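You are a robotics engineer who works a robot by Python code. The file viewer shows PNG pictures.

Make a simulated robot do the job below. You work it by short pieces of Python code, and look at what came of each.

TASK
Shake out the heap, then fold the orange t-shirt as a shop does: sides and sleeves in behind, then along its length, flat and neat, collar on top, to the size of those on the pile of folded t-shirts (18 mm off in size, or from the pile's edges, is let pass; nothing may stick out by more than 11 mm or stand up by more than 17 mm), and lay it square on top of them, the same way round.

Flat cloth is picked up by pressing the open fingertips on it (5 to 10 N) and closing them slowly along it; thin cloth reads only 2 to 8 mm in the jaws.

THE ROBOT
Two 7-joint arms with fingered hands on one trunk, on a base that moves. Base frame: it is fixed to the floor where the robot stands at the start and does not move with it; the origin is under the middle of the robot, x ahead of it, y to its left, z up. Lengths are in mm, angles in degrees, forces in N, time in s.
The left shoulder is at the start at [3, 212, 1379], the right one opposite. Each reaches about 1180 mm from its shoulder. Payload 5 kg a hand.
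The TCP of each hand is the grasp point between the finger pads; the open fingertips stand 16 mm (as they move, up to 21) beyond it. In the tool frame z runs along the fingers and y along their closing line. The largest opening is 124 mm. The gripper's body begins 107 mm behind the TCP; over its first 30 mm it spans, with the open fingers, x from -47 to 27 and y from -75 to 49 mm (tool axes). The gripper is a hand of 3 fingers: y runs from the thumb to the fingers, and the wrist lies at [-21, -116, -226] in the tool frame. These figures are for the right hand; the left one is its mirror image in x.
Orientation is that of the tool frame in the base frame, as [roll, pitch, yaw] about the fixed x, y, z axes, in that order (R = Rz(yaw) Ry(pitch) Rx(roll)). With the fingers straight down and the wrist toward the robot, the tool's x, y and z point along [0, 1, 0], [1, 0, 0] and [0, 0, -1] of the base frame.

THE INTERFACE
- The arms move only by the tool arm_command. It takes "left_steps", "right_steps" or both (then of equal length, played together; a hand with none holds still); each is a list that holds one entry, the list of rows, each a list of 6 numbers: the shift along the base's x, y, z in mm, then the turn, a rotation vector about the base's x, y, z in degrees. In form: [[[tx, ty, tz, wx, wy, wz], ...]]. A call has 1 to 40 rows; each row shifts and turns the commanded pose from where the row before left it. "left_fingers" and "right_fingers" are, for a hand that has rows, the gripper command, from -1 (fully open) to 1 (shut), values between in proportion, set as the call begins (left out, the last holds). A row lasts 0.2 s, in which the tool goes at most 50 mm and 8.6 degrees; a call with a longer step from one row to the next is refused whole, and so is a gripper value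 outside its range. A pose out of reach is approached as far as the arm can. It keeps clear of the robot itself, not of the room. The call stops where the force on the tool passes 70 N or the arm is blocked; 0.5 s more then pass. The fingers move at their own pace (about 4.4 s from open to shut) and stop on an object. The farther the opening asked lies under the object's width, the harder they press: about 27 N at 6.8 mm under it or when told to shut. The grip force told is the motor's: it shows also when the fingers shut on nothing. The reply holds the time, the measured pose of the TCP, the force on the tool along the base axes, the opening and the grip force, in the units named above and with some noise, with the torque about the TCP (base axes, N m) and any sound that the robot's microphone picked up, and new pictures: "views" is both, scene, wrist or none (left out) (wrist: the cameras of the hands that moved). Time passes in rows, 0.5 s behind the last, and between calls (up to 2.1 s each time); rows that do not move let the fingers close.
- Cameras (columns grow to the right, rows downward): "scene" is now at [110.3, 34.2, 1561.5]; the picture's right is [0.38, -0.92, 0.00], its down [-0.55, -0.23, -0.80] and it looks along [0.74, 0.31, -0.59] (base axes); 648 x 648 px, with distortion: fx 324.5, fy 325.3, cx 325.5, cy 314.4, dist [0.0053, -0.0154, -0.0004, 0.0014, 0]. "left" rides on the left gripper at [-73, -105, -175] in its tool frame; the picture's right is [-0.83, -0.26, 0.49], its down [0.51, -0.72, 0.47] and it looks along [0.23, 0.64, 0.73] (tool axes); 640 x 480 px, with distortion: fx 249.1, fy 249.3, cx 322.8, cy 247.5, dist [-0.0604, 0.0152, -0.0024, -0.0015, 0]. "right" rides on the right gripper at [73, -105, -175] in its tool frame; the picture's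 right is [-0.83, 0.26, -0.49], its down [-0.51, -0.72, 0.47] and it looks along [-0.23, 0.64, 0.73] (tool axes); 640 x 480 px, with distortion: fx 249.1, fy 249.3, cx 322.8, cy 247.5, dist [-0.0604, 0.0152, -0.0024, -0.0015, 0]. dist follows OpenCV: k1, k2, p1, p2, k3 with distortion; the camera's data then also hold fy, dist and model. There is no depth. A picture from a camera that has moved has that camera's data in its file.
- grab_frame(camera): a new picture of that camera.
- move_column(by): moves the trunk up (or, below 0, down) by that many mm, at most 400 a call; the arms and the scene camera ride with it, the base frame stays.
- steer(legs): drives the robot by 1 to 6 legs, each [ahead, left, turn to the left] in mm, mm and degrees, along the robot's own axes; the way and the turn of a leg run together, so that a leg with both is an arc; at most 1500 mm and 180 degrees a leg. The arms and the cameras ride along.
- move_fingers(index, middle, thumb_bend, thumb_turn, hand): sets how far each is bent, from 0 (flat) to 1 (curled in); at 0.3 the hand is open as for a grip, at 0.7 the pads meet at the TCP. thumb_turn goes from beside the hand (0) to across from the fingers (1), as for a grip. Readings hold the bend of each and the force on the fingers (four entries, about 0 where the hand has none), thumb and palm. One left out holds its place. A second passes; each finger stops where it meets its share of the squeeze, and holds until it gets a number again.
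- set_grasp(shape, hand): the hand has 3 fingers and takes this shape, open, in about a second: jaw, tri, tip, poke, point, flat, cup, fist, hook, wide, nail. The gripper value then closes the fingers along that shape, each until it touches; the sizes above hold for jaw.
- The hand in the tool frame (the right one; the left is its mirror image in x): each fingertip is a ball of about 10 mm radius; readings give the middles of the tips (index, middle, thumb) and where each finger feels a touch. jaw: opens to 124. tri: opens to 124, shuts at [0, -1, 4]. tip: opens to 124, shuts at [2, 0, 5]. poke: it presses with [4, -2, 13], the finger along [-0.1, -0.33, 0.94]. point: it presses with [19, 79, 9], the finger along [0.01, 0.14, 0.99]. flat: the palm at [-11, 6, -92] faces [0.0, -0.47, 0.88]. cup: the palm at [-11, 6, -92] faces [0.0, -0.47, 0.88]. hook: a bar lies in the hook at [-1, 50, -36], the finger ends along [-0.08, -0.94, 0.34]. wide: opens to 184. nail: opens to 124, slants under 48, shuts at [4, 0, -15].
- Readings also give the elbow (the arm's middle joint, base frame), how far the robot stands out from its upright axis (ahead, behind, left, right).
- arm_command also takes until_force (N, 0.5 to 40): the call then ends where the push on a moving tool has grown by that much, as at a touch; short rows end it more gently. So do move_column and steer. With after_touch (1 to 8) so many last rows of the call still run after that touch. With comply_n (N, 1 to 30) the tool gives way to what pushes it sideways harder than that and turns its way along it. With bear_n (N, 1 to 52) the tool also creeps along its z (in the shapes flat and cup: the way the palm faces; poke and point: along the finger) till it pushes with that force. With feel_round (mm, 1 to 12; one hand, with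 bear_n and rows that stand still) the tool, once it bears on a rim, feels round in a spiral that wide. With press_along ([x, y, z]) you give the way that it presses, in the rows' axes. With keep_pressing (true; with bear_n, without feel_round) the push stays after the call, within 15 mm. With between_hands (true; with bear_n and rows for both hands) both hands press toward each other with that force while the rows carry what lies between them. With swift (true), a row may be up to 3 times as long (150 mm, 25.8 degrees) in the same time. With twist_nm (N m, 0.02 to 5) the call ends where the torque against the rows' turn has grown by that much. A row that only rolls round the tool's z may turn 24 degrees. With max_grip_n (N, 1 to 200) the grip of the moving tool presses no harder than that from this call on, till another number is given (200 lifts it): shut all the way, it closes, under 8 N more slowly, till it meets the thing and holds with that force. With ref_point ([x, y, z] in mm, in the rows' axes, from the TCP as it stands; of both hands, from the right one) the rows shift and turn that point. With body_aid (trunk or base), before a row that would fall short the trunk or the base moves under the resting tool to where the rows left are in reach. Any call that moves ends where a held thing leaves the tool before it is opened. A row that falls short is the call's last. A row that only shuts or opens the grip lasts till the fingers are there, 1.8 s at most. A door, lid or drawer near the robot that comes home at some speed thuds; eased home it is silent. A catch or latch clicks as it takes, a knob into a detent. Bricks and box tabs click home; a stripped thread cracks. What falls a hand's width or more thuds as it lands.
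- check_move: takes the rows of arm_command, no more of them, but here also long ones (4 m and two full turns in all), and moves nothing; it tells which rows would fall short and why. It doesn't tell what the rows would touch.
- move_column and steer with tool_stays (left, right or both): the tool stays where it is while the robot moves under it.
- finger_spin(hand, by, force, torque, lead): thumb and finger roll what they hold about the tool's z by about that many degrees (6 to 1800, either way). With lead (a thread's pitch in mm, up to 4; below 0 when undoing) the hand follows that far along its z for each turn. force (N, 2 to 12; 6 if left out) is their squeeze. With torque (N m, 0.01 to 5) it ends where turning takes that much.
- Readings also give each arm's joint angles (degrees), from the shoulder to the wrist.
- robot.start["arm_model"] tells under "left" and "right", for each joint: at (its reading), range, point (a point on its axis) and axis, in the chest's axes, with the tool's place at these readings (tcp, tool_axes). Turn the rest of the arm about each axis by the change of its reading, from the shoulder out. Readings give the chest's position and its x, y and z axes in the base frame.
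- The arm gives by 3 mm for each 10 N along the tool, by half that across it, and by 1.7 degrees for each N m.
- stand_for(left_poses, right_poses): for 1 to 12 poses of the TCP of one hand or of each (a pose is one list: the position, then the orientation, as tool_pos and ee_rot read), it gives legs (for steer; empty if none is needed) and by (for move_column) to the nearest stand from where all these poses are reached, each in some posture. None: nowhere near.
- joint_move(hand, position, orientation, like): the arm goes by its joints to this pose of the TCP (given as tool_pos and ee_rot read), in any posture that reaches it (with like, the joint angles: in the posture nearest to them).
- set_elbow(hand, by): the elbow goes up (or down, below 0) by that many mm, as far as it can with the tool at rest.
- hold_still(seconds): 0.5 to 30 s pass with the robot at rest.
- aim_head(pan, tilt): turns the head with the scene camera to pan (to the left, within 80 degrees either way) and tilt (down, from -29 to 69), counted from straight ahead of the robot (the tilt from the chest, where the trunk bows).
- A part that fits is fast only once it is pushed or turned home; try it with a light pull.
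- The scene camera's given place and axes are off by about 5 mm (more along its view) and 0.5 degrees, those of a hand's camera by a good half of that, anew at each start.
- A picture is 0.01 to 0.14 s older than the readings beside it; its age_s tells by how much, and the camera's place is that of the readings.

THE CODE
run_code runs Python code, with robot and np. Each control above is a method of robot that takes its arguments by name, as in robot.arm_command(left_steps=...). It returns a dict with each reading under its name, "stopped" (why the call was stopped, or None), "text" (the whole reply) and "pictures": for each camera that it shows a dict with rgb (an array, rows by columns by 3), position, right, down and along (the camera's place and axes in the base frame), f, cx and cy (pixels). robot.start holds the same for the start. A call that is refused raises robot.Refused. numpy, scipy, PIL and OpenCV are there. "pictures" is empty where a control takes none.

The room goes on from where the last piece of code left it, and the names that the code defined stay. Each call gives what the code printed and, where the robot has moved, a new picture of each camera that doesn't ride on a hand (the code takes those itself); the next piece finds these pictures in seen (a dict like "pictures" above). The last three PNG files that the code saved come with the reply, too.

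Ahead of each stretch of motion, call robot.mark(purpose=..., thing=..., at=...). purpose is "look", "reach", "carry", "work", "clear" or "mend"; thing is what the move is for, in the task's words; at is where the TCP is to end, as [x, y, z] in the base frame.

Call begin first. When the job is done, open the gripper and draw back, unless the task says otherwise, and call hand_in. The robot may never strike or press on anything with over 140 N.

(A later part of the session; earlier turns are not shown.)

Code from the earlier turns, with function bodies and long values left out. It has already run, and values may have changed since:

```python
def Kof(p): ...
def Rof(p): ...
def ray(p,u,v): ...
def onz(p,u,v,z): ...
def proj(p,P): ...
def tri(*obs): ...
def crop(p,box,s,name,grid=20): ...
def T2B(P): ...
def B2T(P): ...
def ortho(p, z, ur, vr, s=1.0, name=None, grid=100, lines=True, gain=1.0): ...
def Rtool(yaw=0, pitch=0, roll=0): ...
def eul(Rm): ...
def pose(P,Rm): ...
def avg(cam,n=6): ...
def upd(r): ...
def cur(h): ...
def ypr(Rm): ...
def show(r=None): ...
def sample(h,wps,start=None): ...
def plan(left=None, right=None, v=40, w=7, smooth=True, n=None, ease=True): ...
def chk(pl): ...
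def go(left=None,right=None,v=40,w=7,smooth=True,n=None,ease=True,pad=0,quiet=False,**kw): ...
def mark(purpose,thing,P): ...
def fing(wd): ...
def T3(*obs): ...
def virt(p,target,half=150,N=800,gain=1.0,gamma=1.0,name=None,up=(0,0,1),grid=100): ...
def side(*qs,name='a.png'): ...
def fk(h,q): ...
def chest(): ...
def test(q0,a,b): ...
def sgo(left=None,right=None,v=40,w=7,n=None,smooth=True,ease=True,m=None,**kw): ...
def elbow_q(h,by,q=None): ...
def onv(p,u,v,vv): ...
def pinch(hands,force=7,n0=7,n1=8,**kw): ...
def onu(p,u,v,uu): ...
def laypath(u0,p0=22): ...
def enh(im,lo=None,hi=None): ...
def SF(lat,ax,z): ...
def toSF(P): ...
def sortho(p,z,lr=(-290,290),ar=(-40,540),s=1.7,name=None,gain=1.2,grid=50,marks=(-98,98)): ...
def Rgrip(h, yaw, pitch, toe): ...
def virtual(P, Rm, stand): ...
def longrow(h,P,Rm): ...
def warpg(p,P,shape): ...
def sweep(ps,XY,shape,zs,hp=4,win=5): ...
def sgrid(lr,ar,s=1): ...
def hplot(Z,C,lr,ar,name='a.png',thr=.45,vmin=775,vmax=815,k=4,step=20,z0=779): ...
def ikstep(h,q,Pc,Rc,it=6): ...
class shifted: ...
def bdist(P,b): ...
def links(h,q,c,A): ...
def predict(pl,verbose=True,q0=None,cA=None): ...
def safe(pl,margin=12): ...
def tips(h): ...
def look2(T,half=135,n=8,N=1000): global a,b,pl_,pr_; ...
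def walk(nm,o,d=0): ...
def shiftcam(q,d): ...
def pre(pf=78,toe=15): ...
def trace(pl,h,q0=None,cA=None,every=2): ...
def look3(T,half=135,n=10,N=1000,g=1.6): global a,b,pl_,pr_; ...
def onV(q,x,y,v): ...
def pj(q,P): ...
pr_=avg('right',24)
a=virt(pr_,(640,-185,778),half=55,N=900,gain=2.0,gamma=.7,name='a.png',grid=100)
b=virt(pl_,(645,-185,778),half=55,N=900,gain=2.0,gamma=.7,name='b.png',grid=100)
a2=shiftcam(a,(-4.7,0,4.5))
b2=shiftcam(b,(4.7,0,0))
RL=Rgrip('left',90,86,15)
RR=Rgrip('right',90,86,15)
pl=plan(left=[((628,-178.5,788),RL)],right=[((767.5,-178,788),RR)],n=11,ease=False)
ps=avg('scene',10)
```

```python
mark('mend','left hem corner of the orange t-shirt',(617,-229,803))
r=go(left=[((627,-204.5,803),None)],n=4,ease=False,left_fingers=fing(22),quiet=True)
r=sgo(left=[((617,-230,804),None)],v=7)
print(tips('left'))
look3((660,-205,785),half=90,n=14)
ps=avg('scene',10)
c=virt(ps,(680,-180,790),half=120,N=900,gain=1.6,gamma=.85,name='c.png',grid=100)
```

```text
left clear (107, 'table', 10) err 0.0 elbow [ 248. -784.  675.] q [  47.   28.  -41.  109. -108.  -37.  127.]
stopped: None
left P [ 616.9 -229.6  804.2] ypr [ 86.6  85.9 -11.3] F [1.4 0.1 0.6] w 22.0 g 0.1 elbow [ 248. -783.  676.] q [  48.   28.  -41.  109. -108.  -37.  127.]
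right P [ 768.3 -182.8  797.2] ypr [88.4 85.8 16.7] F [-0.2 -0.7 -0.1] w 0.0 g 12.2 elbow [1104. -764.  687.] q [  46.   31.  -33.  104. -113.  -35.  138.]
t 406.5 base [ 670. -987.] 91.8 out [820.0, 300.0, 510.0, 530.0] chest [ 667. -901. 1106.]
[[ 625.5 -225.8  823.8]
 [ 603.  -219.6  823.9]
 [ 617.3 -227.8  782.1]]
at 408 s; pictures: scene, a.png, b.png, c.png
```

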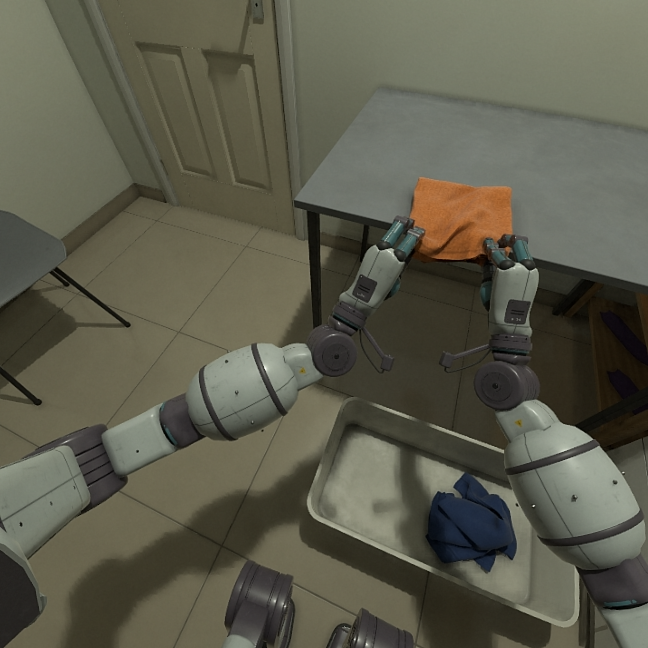

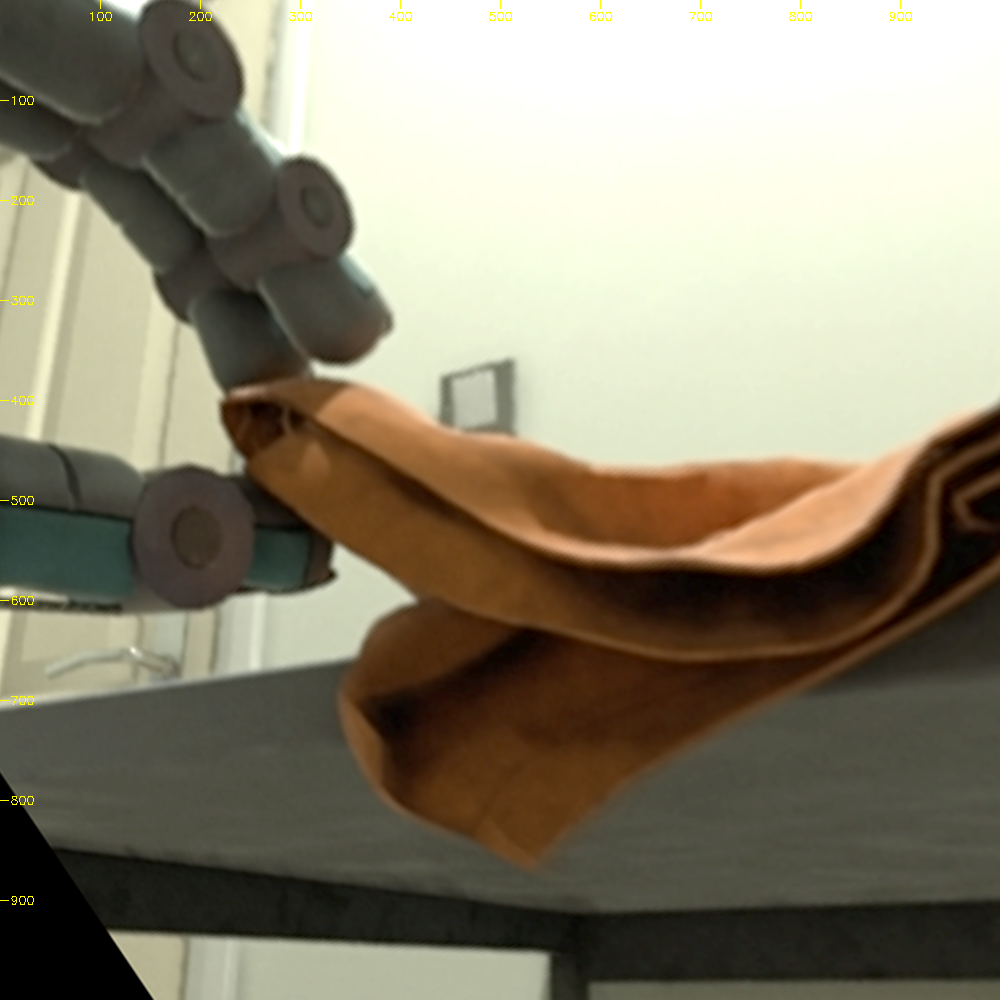

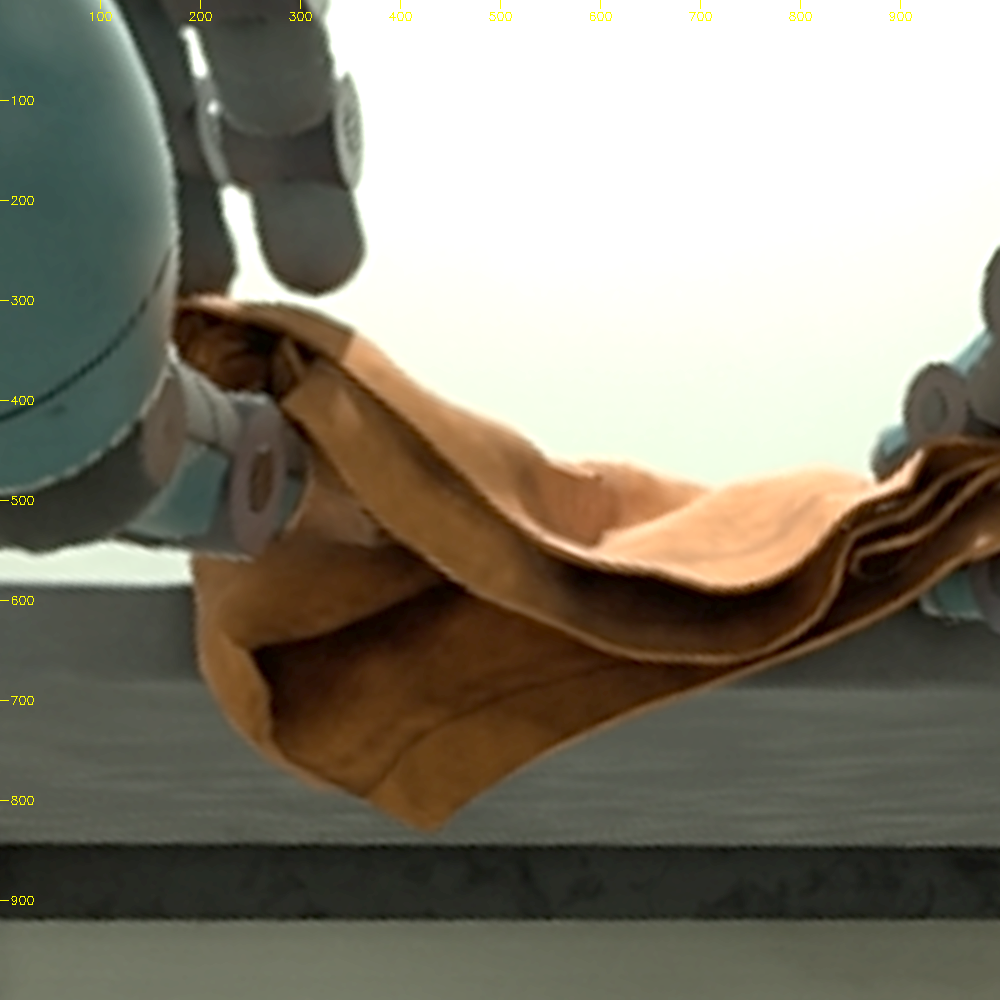

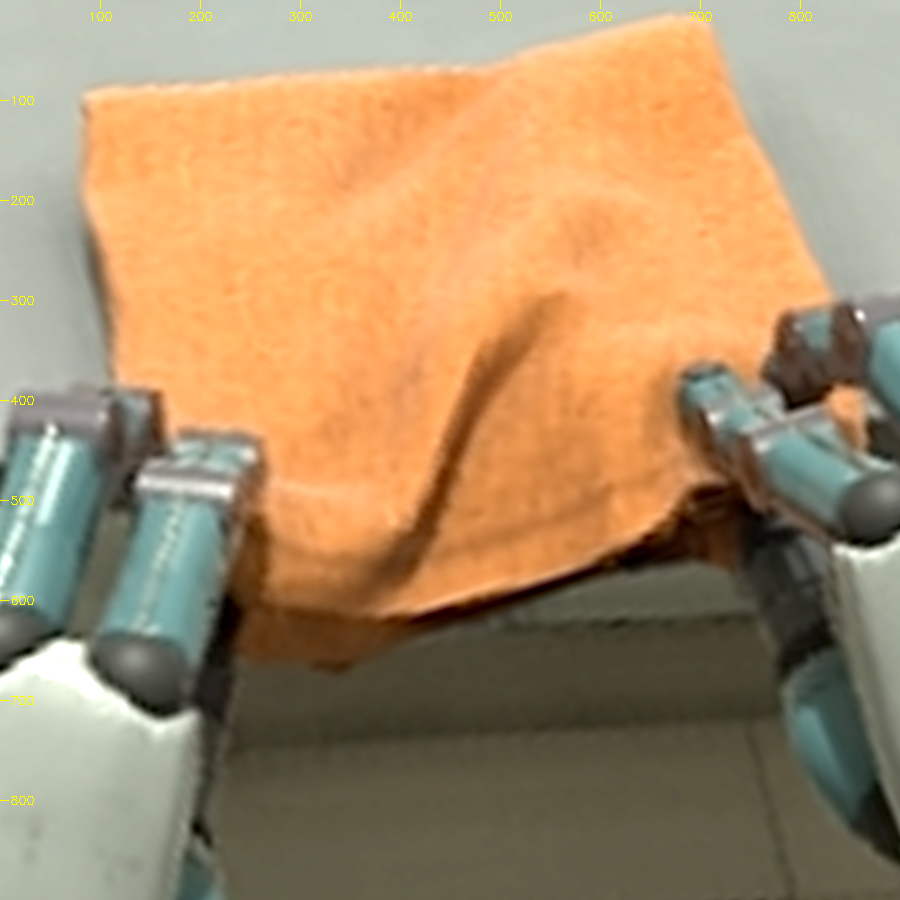

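```python
a2=shiftcam(a,(-4.7,0,4.5));b2=shiftcam(b,(4.7,0,0))
for nm,pa,pb in [('inner corner',(246,463),(283,402)),('bump',(310,455),(340,408)),('small fold',(287,425),(292,355)),('tipL',(535,868),(430,830)),('seam',(485,835),(375,790)),('shoulder corner',(385,775),(272,740)),('knuckle',(195,537),(262,478)),('idx tip',(338,315),(310,240))]:
    print(nm,T3((a2,*pa),(b2,*pb)))
# points along the two hem edges by epipolar match (same height in both views)
def epi(pa,curve):
    best=None
    cv=np.array(curve,float);pts=np.vstack([np.linspace(cv[i],cv[i+1],30) for i in range(len(cv)-1)])
    for p in pts:
        X,e=T3((a2,*pa),(b2,*p))
        if best is None or e[0]<best[1]: best=(X,e[0])
    return best
outer_b=[(180,310),(260,325),(330,352),(400,405),(470,475),(540,540),(600,568),(700,590)]
inner_b=[(283,402),(340,485),(400,540),(470,590),(560,630),(650,657)]
for pa in [(300,415),(350,450),(420,490),(500,540)]: print('outer',epi(pa,outer_b))
for pa in [(290,505),(350,550),(420,590),(500,620)]: print('inner',epi(pa,inner_b))
```

```text
inner corner (array([ 629.2, -244.2,  786.3]), [0.4, 0.4])
bump (array([ 637.4, -238.6,  788.2]), [0.1, 0.1])
small fold (array([ 629.1, -234.4,  798. ]), [0.8, 0.8])
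tipL (array([ 653.4, -187.1,  728. ]), [0.4, 0.4])
seam (array([ 643.4, -186.5,  734.6]), [0.9, 0.9])
shoulder corner (array([ 625.1, -191.5,  744.2]), [0.6, 0.6])
knuckle (array([ 627.8, -252.7,  771.2]), [0.5, 0.5])
idx tip (array([ 629.9, -222.5,  825.8]), [0.5, 0.5])
outer (array([ 639.7, -245.1,  791.8]), 0.0)
outer (array([ 649.3, -244.9,  783.9]), 0.0)
outer (array([ 657.3, -237.4,  778.7]), 0.0)
outer (array([ 668. , -231.3,  771. ]), 0.0)
inner (array([ 635.1, -239.9,  779.3]), 0.0)
inner (array([ 642.9, -233.9,  772.5]), 0.0)
inner (array([ 653.3, -229.4,  765.6]), 0.0)
inner (array([ 664.4, -224. ,  760.8]), 0.0)
at 408 s; pictures: none, as the robot has not moved
```

```python
r=sgo(left=[((619,-229,795),None),((629,-226,794),None),((630,-225,803),None)],v=6,quiet=True)
r=robot.arm_command(left_steps=[[[0]*6]*6],left_fingers=1,max_grip_n=12);show(r)
print(tips('left'))
look3((660,-205,785),half=90,n=14)
ps=avg('scene',10)
c=virt(ps,(680,-180,790),half=120,N=900,gain=1.6,gamma=.85,name='c.png',grid=100)
```

```text
left clear (125, 'table', 10) err 0.0 elbow [ 259. -777.  672.] q [  48.   27.  -42.  108. -108.  -37.  127.]
stopped: None
left P [ 629.7 -225.4  802.8] ypr [ 86.3  85.8 -11.1] F [1.5 0.1 0.6] w 0.0 g 12.2 elbow [ 261. -778.  671.] q [  48.   26.  -42.  108. -109.  -37.  127.]
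right P [ 768.3 -182.9  797.2] ypr [88.4 85.8 16.7] F [-0.1 -0.5  0.4] w 0.0 g 12.5 elbow [1104. -765.  686.] q [  46.   31.  -33.  104. -113.  -35.  138.]
t 412.6 base [ 670. -987.] 91.8 out [820.0, 300.0, 500.0, 530.0] chest [ 667. -901. 1106.]
[[ 640.2 -221.2  810. ]
 [ 616.4 -215.9  807.1]
 [ 630.9 -221.5  792.5]]
at 413 s; pictures: scene, a.png, b.png, c.png
```

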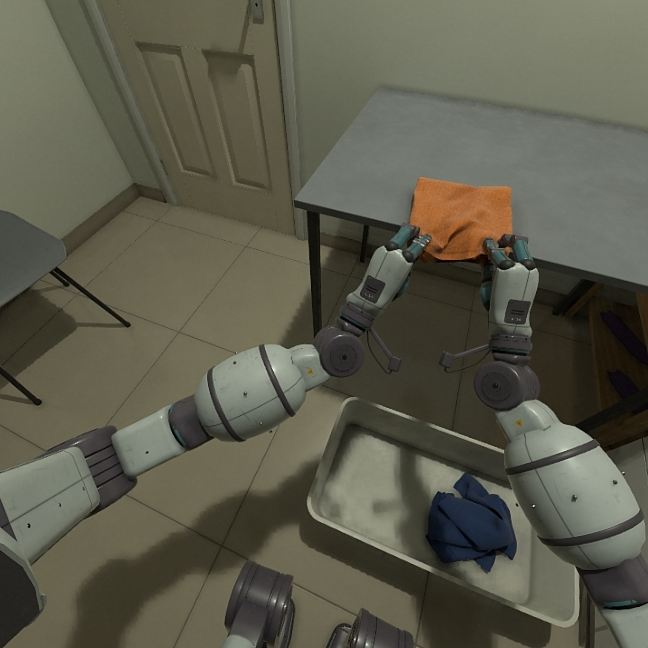

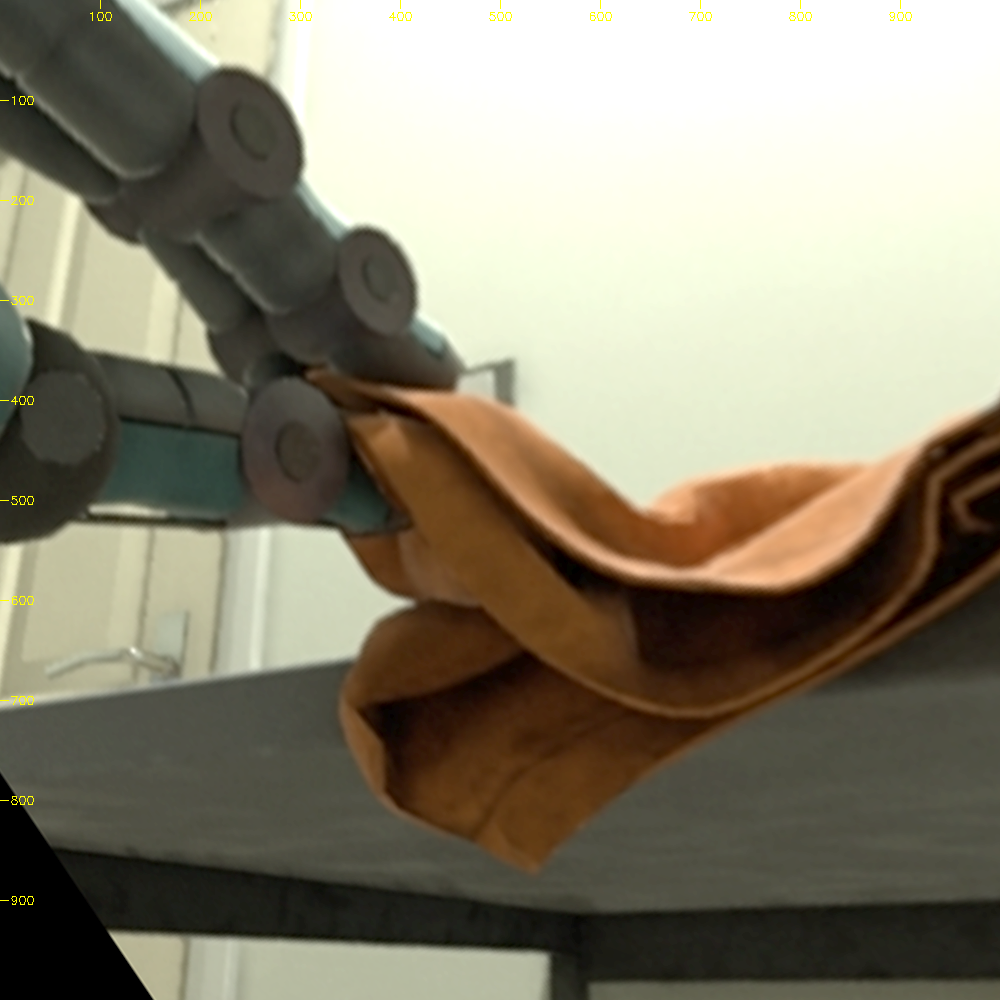

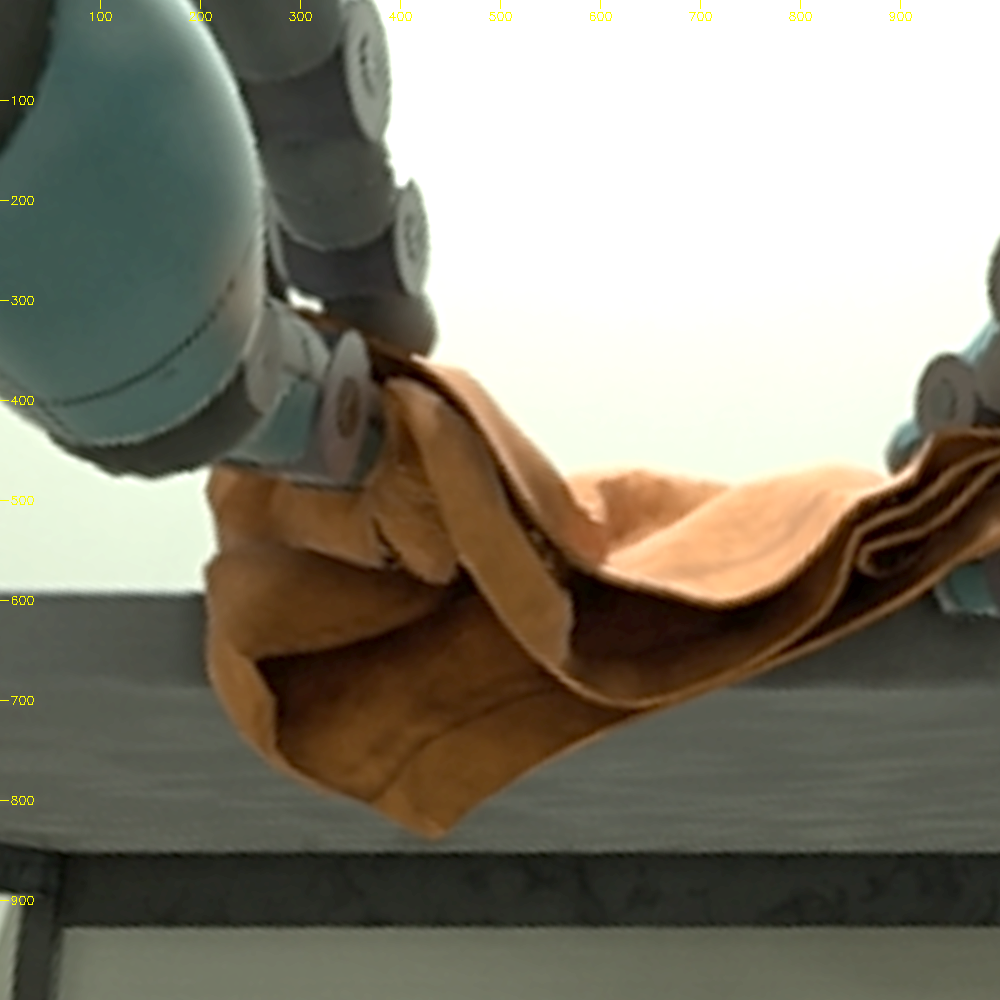

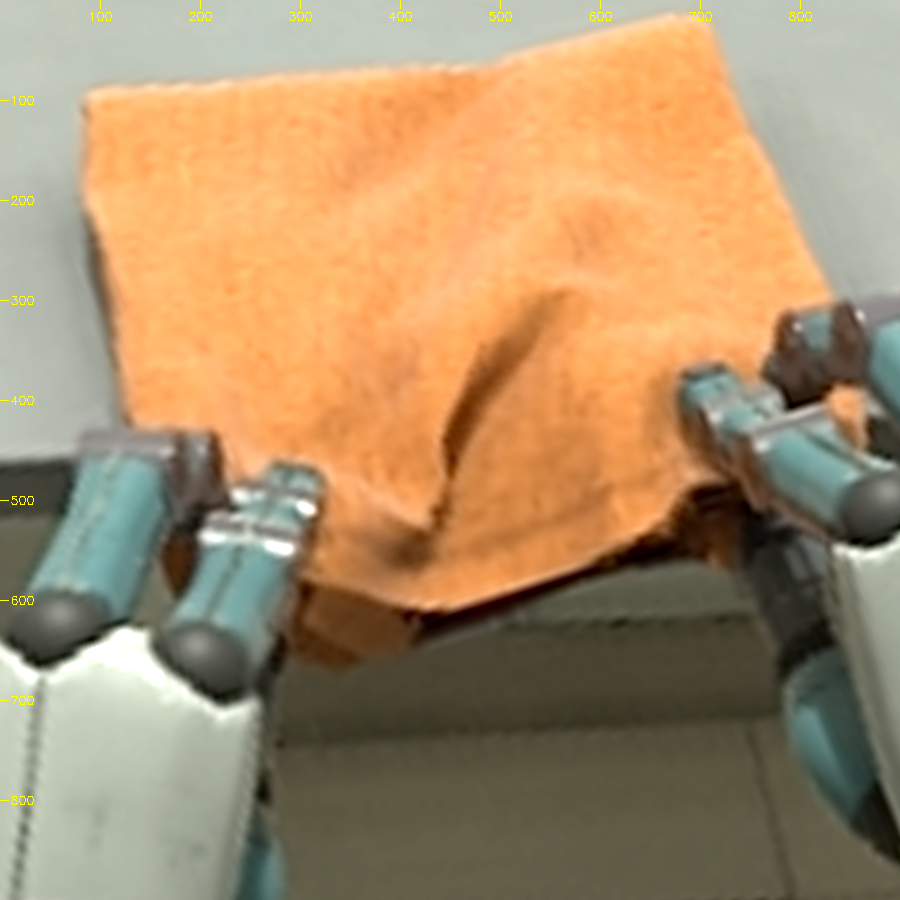

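```python
r=sgo(left=[((621,-218,816),None),((615,-178,818),None)],v=8,m=('mend','left hem corner of the orange t-shirt',(615,-178,818)))
print(tips('left'))
look3((670,-185,790),half=110,n=14)
ps=avg('scene',10)
c=virt(ps,(680,-140,790),half=140,N=900,gain=1.6,gamma=.85,name='c.png',grid=100)
```

```text
left clear (82, 'table', 10) err 0.0 elbow [ 261. -744.  681.] q [  53.   26.  -40.  104. -107.  -35.  129.]
stopped: None
left P [ 615.2 -178.6  818.7] ypr [ 87.9  85.9 -12.7] F [1.4 0.1 0.9] w 0.0 g 11.5 elbow [ 260. -743.  682.] q [  53.   26.  -41.  104. -107.  -35.  129.]
right P [ 768.3 -182.9  797.1] ypr [88.3 85.8 16.7] F [-0.2 -0.7 -0.2] w 0.0 g 12.2 elbow [1104. -765.  686.] q [  46.   31.  -33.  104. -113.  -35.  138.]
t 414.7 base [ 670. -987.] 91.8 out [830.0, 300.0, 500.0, 530.0] chest [ 667. -901. 1106.]
[[ 625.7 -174.4  825.9]
 [ 601.9 -169.1  823. ]
 [ 616.4 -174.6  808.4]]
at 418 s; pictures: scene, a.png, b.png, c.png
```

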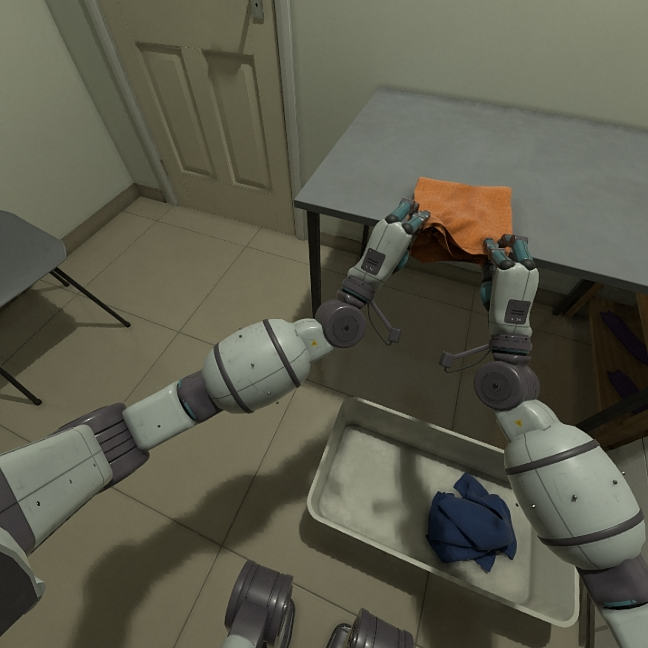

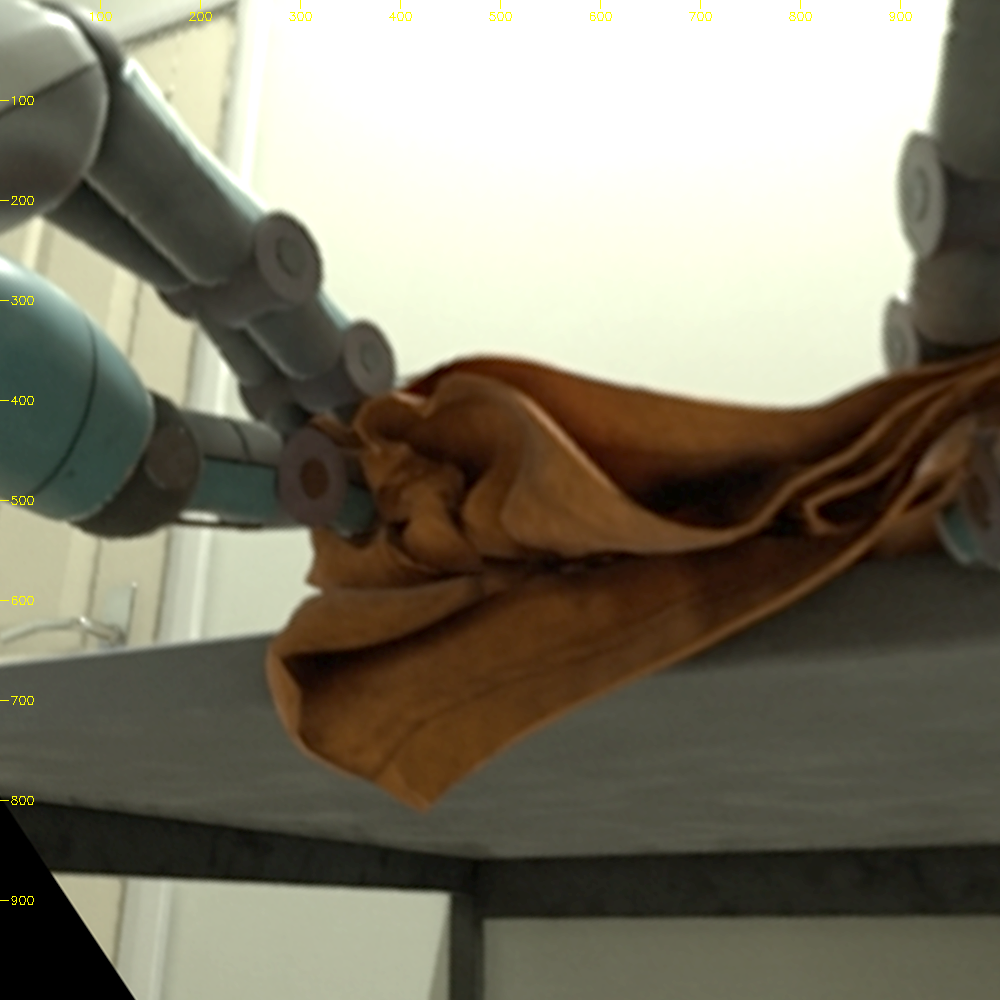

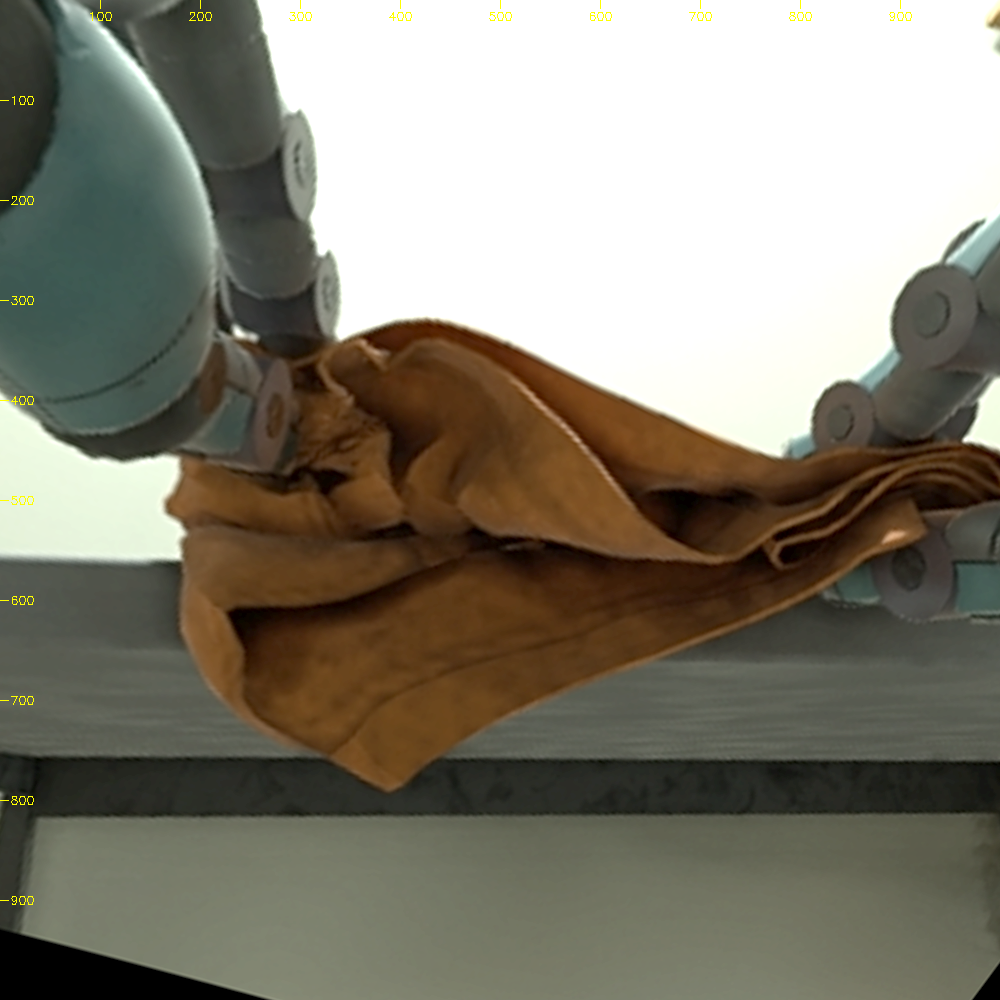

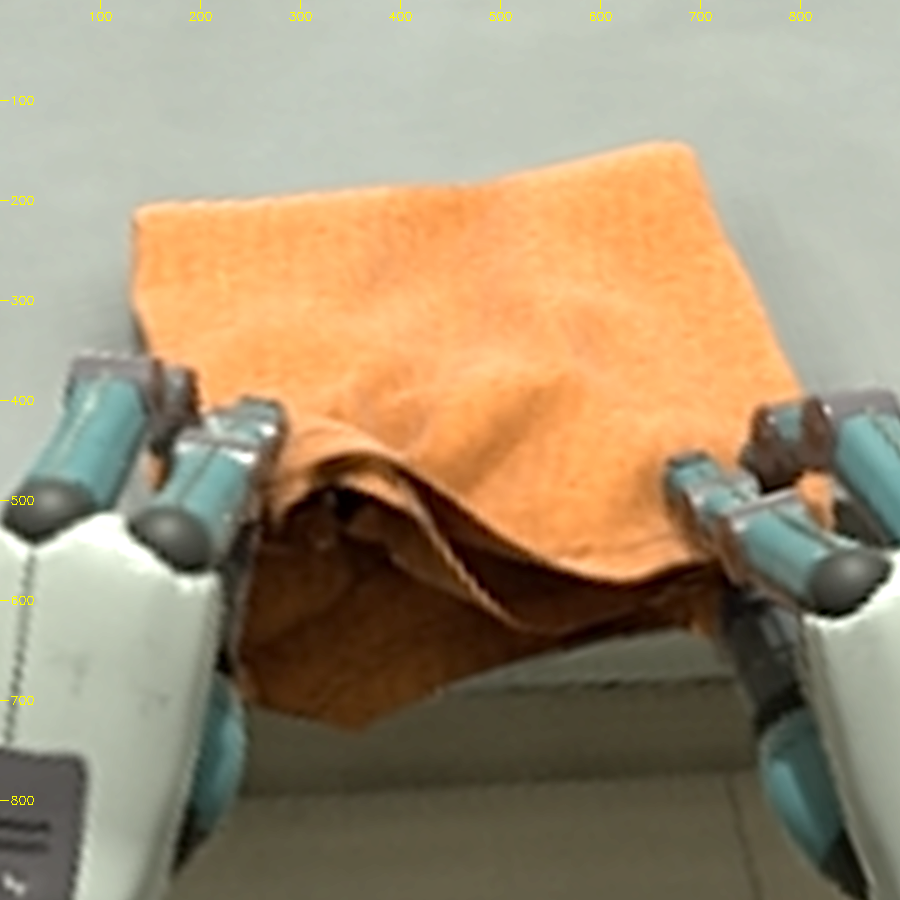

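```python
ortho(ps,803,(560,850),(-240,60),s=2.8,name='a.png',grid=20,gain=1.35)
mark('mend','slack in the hem flap of the orange t-shirt',(630,-62,838))
Pr,Rr=cur('right')
R=[((770,-232,795),None),((772,-238,835),Rgrip('right',96,62,12)),((745,-170,885),Rgrip('right',115,28,4)),((660,-80,868),Rtool(136,6)),((630,-62,842),Rtool(140,4))]
pl=plan(right=R,v=26,w=6);print(len(pl['right_steps'][0]));trace(pl,'right');print(safe(pl))
```

```text
21
r 0 [  45.   31.  -33.  106. -113.  -35.  137.] el [1107. -775.  685.] wr [ 848. -416.  696.] 0.0
r 2 [  40.   32.  -31.  111. -111.  -34.  134.] el [1115. -809.  683.] wr [ 850. -455.  702.] 0.0
r 4 [ 36.  27. -21. 120. -75. -18.  99.] el [1082. -839.  662.] wr [ 858. -471.  766.] 0.0
r 6 [ 47.  42. -32. 126. -39. -34.  80.] el [1181. -770.  739.] wr [ 866. -474.  837.] 0.0
r 8 [ 61.  51. -41. 128. -14. -41.  70.] el [1229. -706.  816.] wr [ 876. -452.  905.] 0.0
r 10 [ 78.  53. -50. 125.  10. -45.  60.] el [1239. -646.  881.] wr [ 876. -408.  970.] 0.0
r 12 [ 91.  52. -57. 119.  32. -49.  48.] el [1227. -594.  929.] wr [ 868. -351. 1022.] 0.0
r 14 [101.  47. -63. 109.  50. -50.  33.] el [1197. -545.  962.] wr [ 849. -286. 1052.] 0.0
r 16 [108.  39. -68.  96.  64. -54.  17.] el [1142. -492.  987.] wr [ 809. -212. 1071.] 0.0
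r 18 [112.  31. -70.  83.  73. -59.   4.] el [1081. -454. 1002.] wr [ 766. -151. 1077.] 0.0
r 20 [111.  27. -71.  78.  75. -58.  -1.] el [1052. -442.  996.] wr [ 744. -130. 1059.] 0.0
right clear (9, 'chest', 2) err 0.0 elbow [1052. -442.  996.] q [111.  27. -71.  78.  75. -58.  -1.]
too close right
False
at 418 s; pictures: scene, a.png
```

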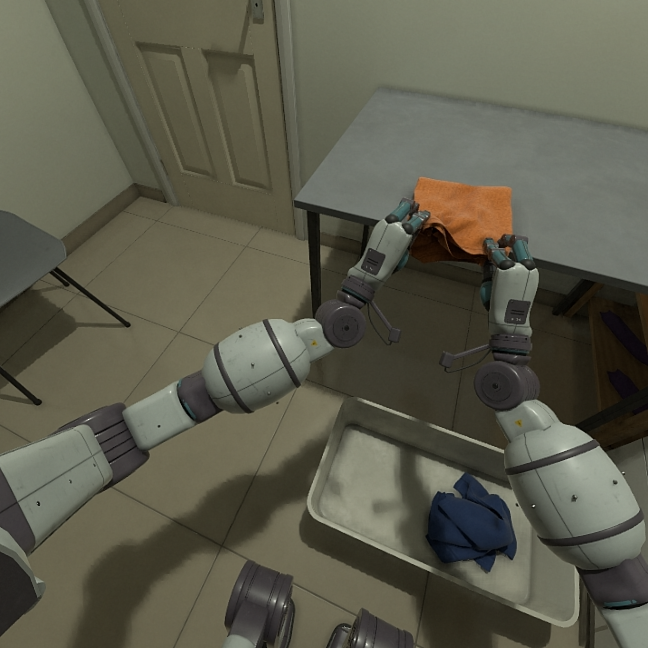

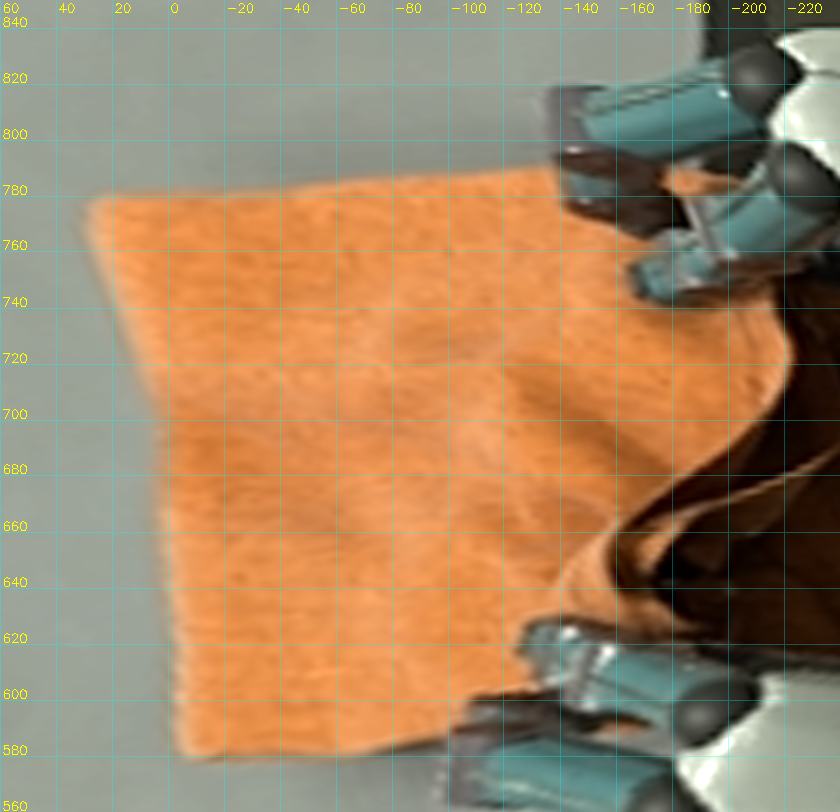

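```python
R=[((768,-226,792),None),((752,-222,842),Rgrip('right',88,70,6)),((712,-140,888),Rgrip('right',98,34,0)),((655,-75,868),Rtool(125,10)),((624,-66,842),Rtool(136,4))]
pl=plan(right=R,v=26,w=6);ok=safe(pl,margin=25)
if ok:
    r=go(right=[((768,-184,795),None)],n=4,ease=False,right_fingers=fing(30),quiet=True)
    pl=plan(right=R,v=26,w=6);rows=pl['right_steps'][0]
    r=robot.arm_command(right_steps=[rows[:8]]);upd(r)
    if not r['stopped']: r=robot.arm_command(right_steps=[rows[8:]],right_fingers=fing(6))
    show(r)
    pr_=avg('right',10);pl_=avg('left',10)
    a=virt(pr_,(650,-70,800),half=120,N=900,gain=1.4,gamma=.85,name='a.png',grid=100,up=(0,1,0))
    b=virt(pl_,(680,-185,785),half=120,N=900,gain=1.6,gamma=.75,name='b.png',grid=100)
    ps=avg('scene',10)
    c=virt(ps,(680,-140,790),half=140,N=900,gain=1.6,gamma=.85,name='c.png',grid=100)
```

```text
right clear (96, 'table', 10) err 0.0 elbow [ 985. -461.  883.] q [ 95.  17. -42.  80.  53. -76.  -4.]
stopped: None
left P [ 615.1 -178.4  818.4] ypr [ 87.7  85.8 -12.4] F [ 1.6 -0.5  0.9] w 0.0 g 12.0 elbow [ 260. -743.  682.] q [  53.   26.  -41.  104. -107.  -35.  129.]
right P [624.  -65.5 842.1] ypr [136.3   4.3   0.2] F [-0.1 -0.4  0.4] w 5.5 g 0.0 elbow [ 983. -463.  881.] q [ 95.  17. -42.  80.  53. -76.  -4.]
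t 424.9 base [ 670. -987.] 91.8 out [980.0, 300.0, 490.0, 420.0] chest [ 667. -901. 1107.]
at 430 s; pictures: scene, a.png, b.png, c.png
```

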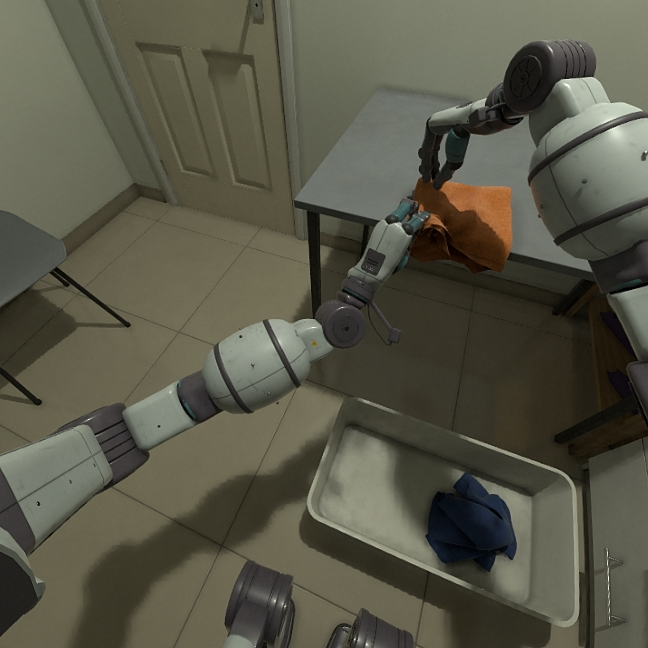

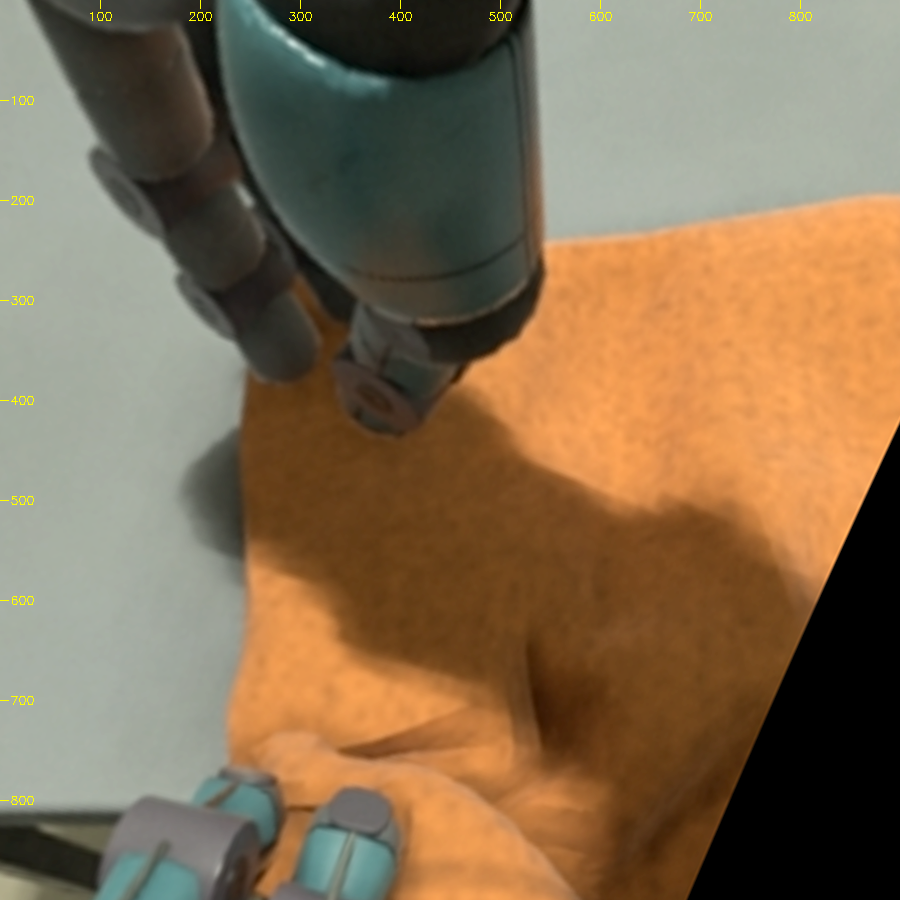

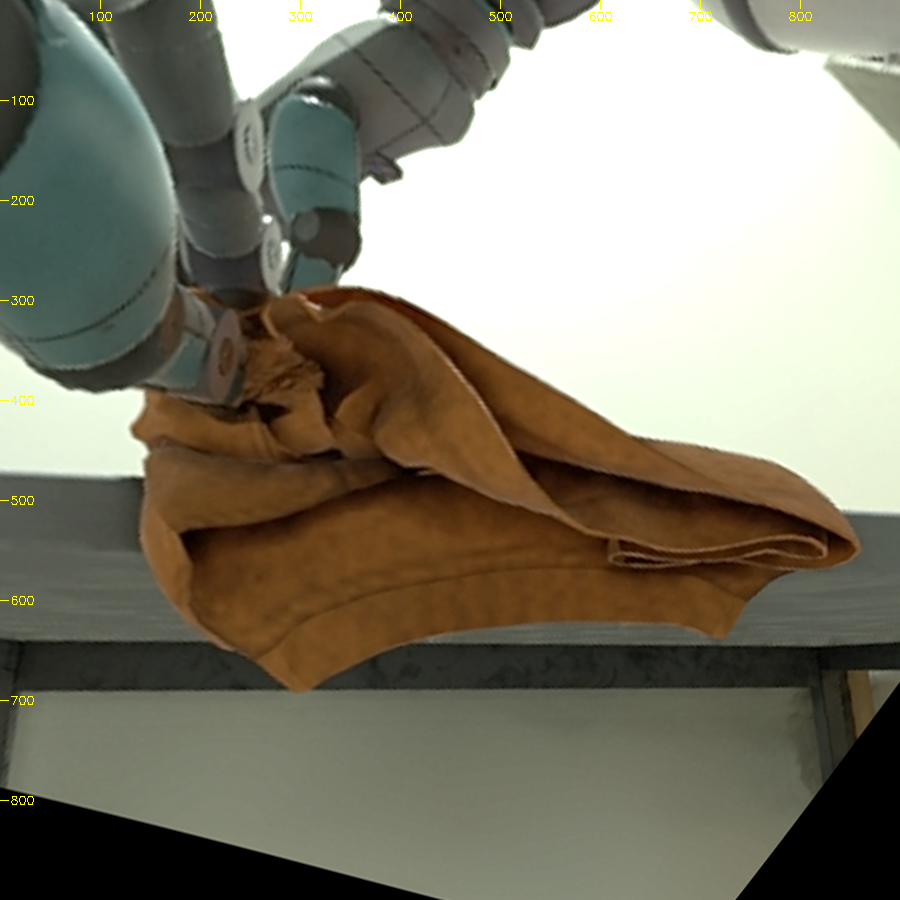

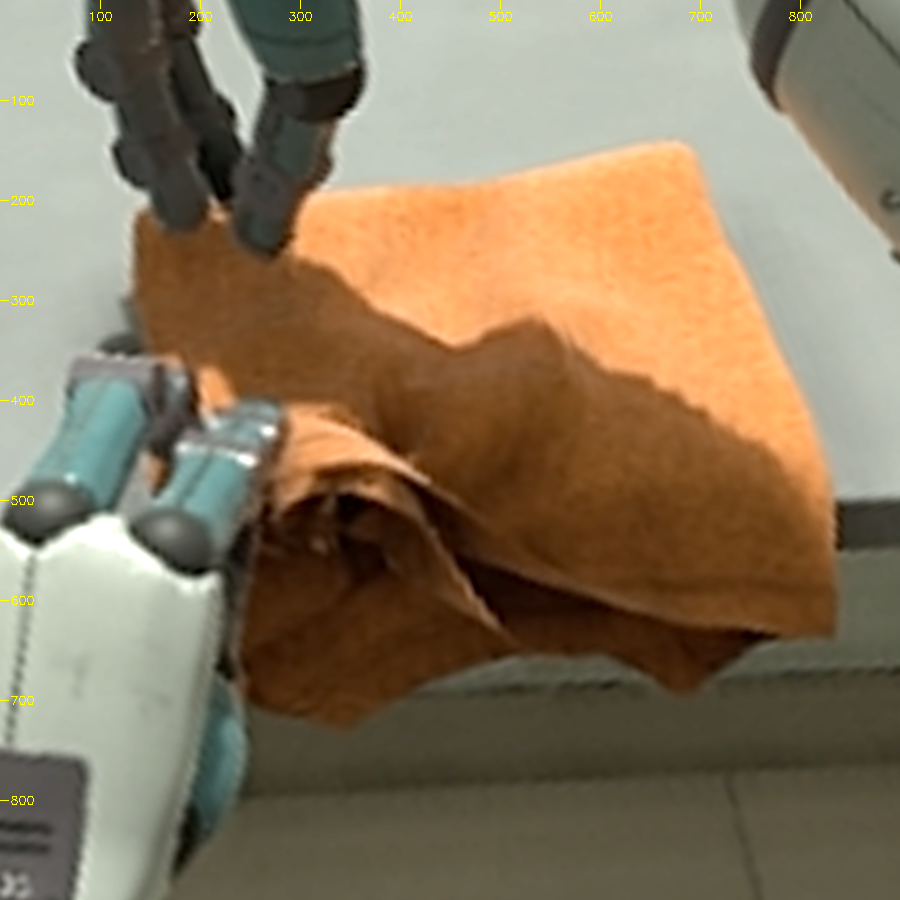

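```python
r=sgo(right=[((624,-66,814),None),((622,-48,813.5),None),((620,-30,813.5),None)],v=7,smooth=False,ease=False,m=('mend','slack in the hem flap of the orange t-shirt',(620,-30,813.5)))
def look4():
    global pr_,pl_,ps,a,b,c
    pr_=avg('right',10);pl_=avg('left',10)
    a=virt(pr_,(660,-80,800),half=130,N=900,gain=1.4,gamma=.85,name='a.png',grid=100,up=(0,1,0))
    b=virt(pl_,(680,-185,785),half=120,N=900,gain=1.6,gamma=.75,name='b.png',grid=100)
    ps=avg('scene',10)
    c=virt(ps,(680,-140,790),half=140,N=900,gain=1.6,gamma=.85,name='c.png',grid=100)
look4()
```

```text
right clear (98, 'table', 10) err 0.0 elbow [ 961. -455.  886.] q [ 96.  14. -42.  71.  53. -71.  -9.]
stopped: None
left P [ 615.  -178.3  818.3] ypr [ 87.9  85.9 -12.7] F [ 1.4 -0.2  0.9] w 0.0 g 12.0 elbow [ 260. -743.  682.] q [  53.   26.  -41.  104. -107.  -35.  129.]
right P [619.7 -30.  814.3] ypr [136.2   4.3   0.2] F [-0.2 -0.9  0.9] w 5.5 g 0.0 elbow [ 961. -456.  885.] q [ 96.  14. -42.  71.  53. -72.  -9.]
t 435.4 base [ 670. -987.] 91.8 out [1020.0, 300.0, 490.0, 400.0] chest [ 667. -901. 1107.]
at 436 s; pictures: scene, a.png, b.png, c.png
```

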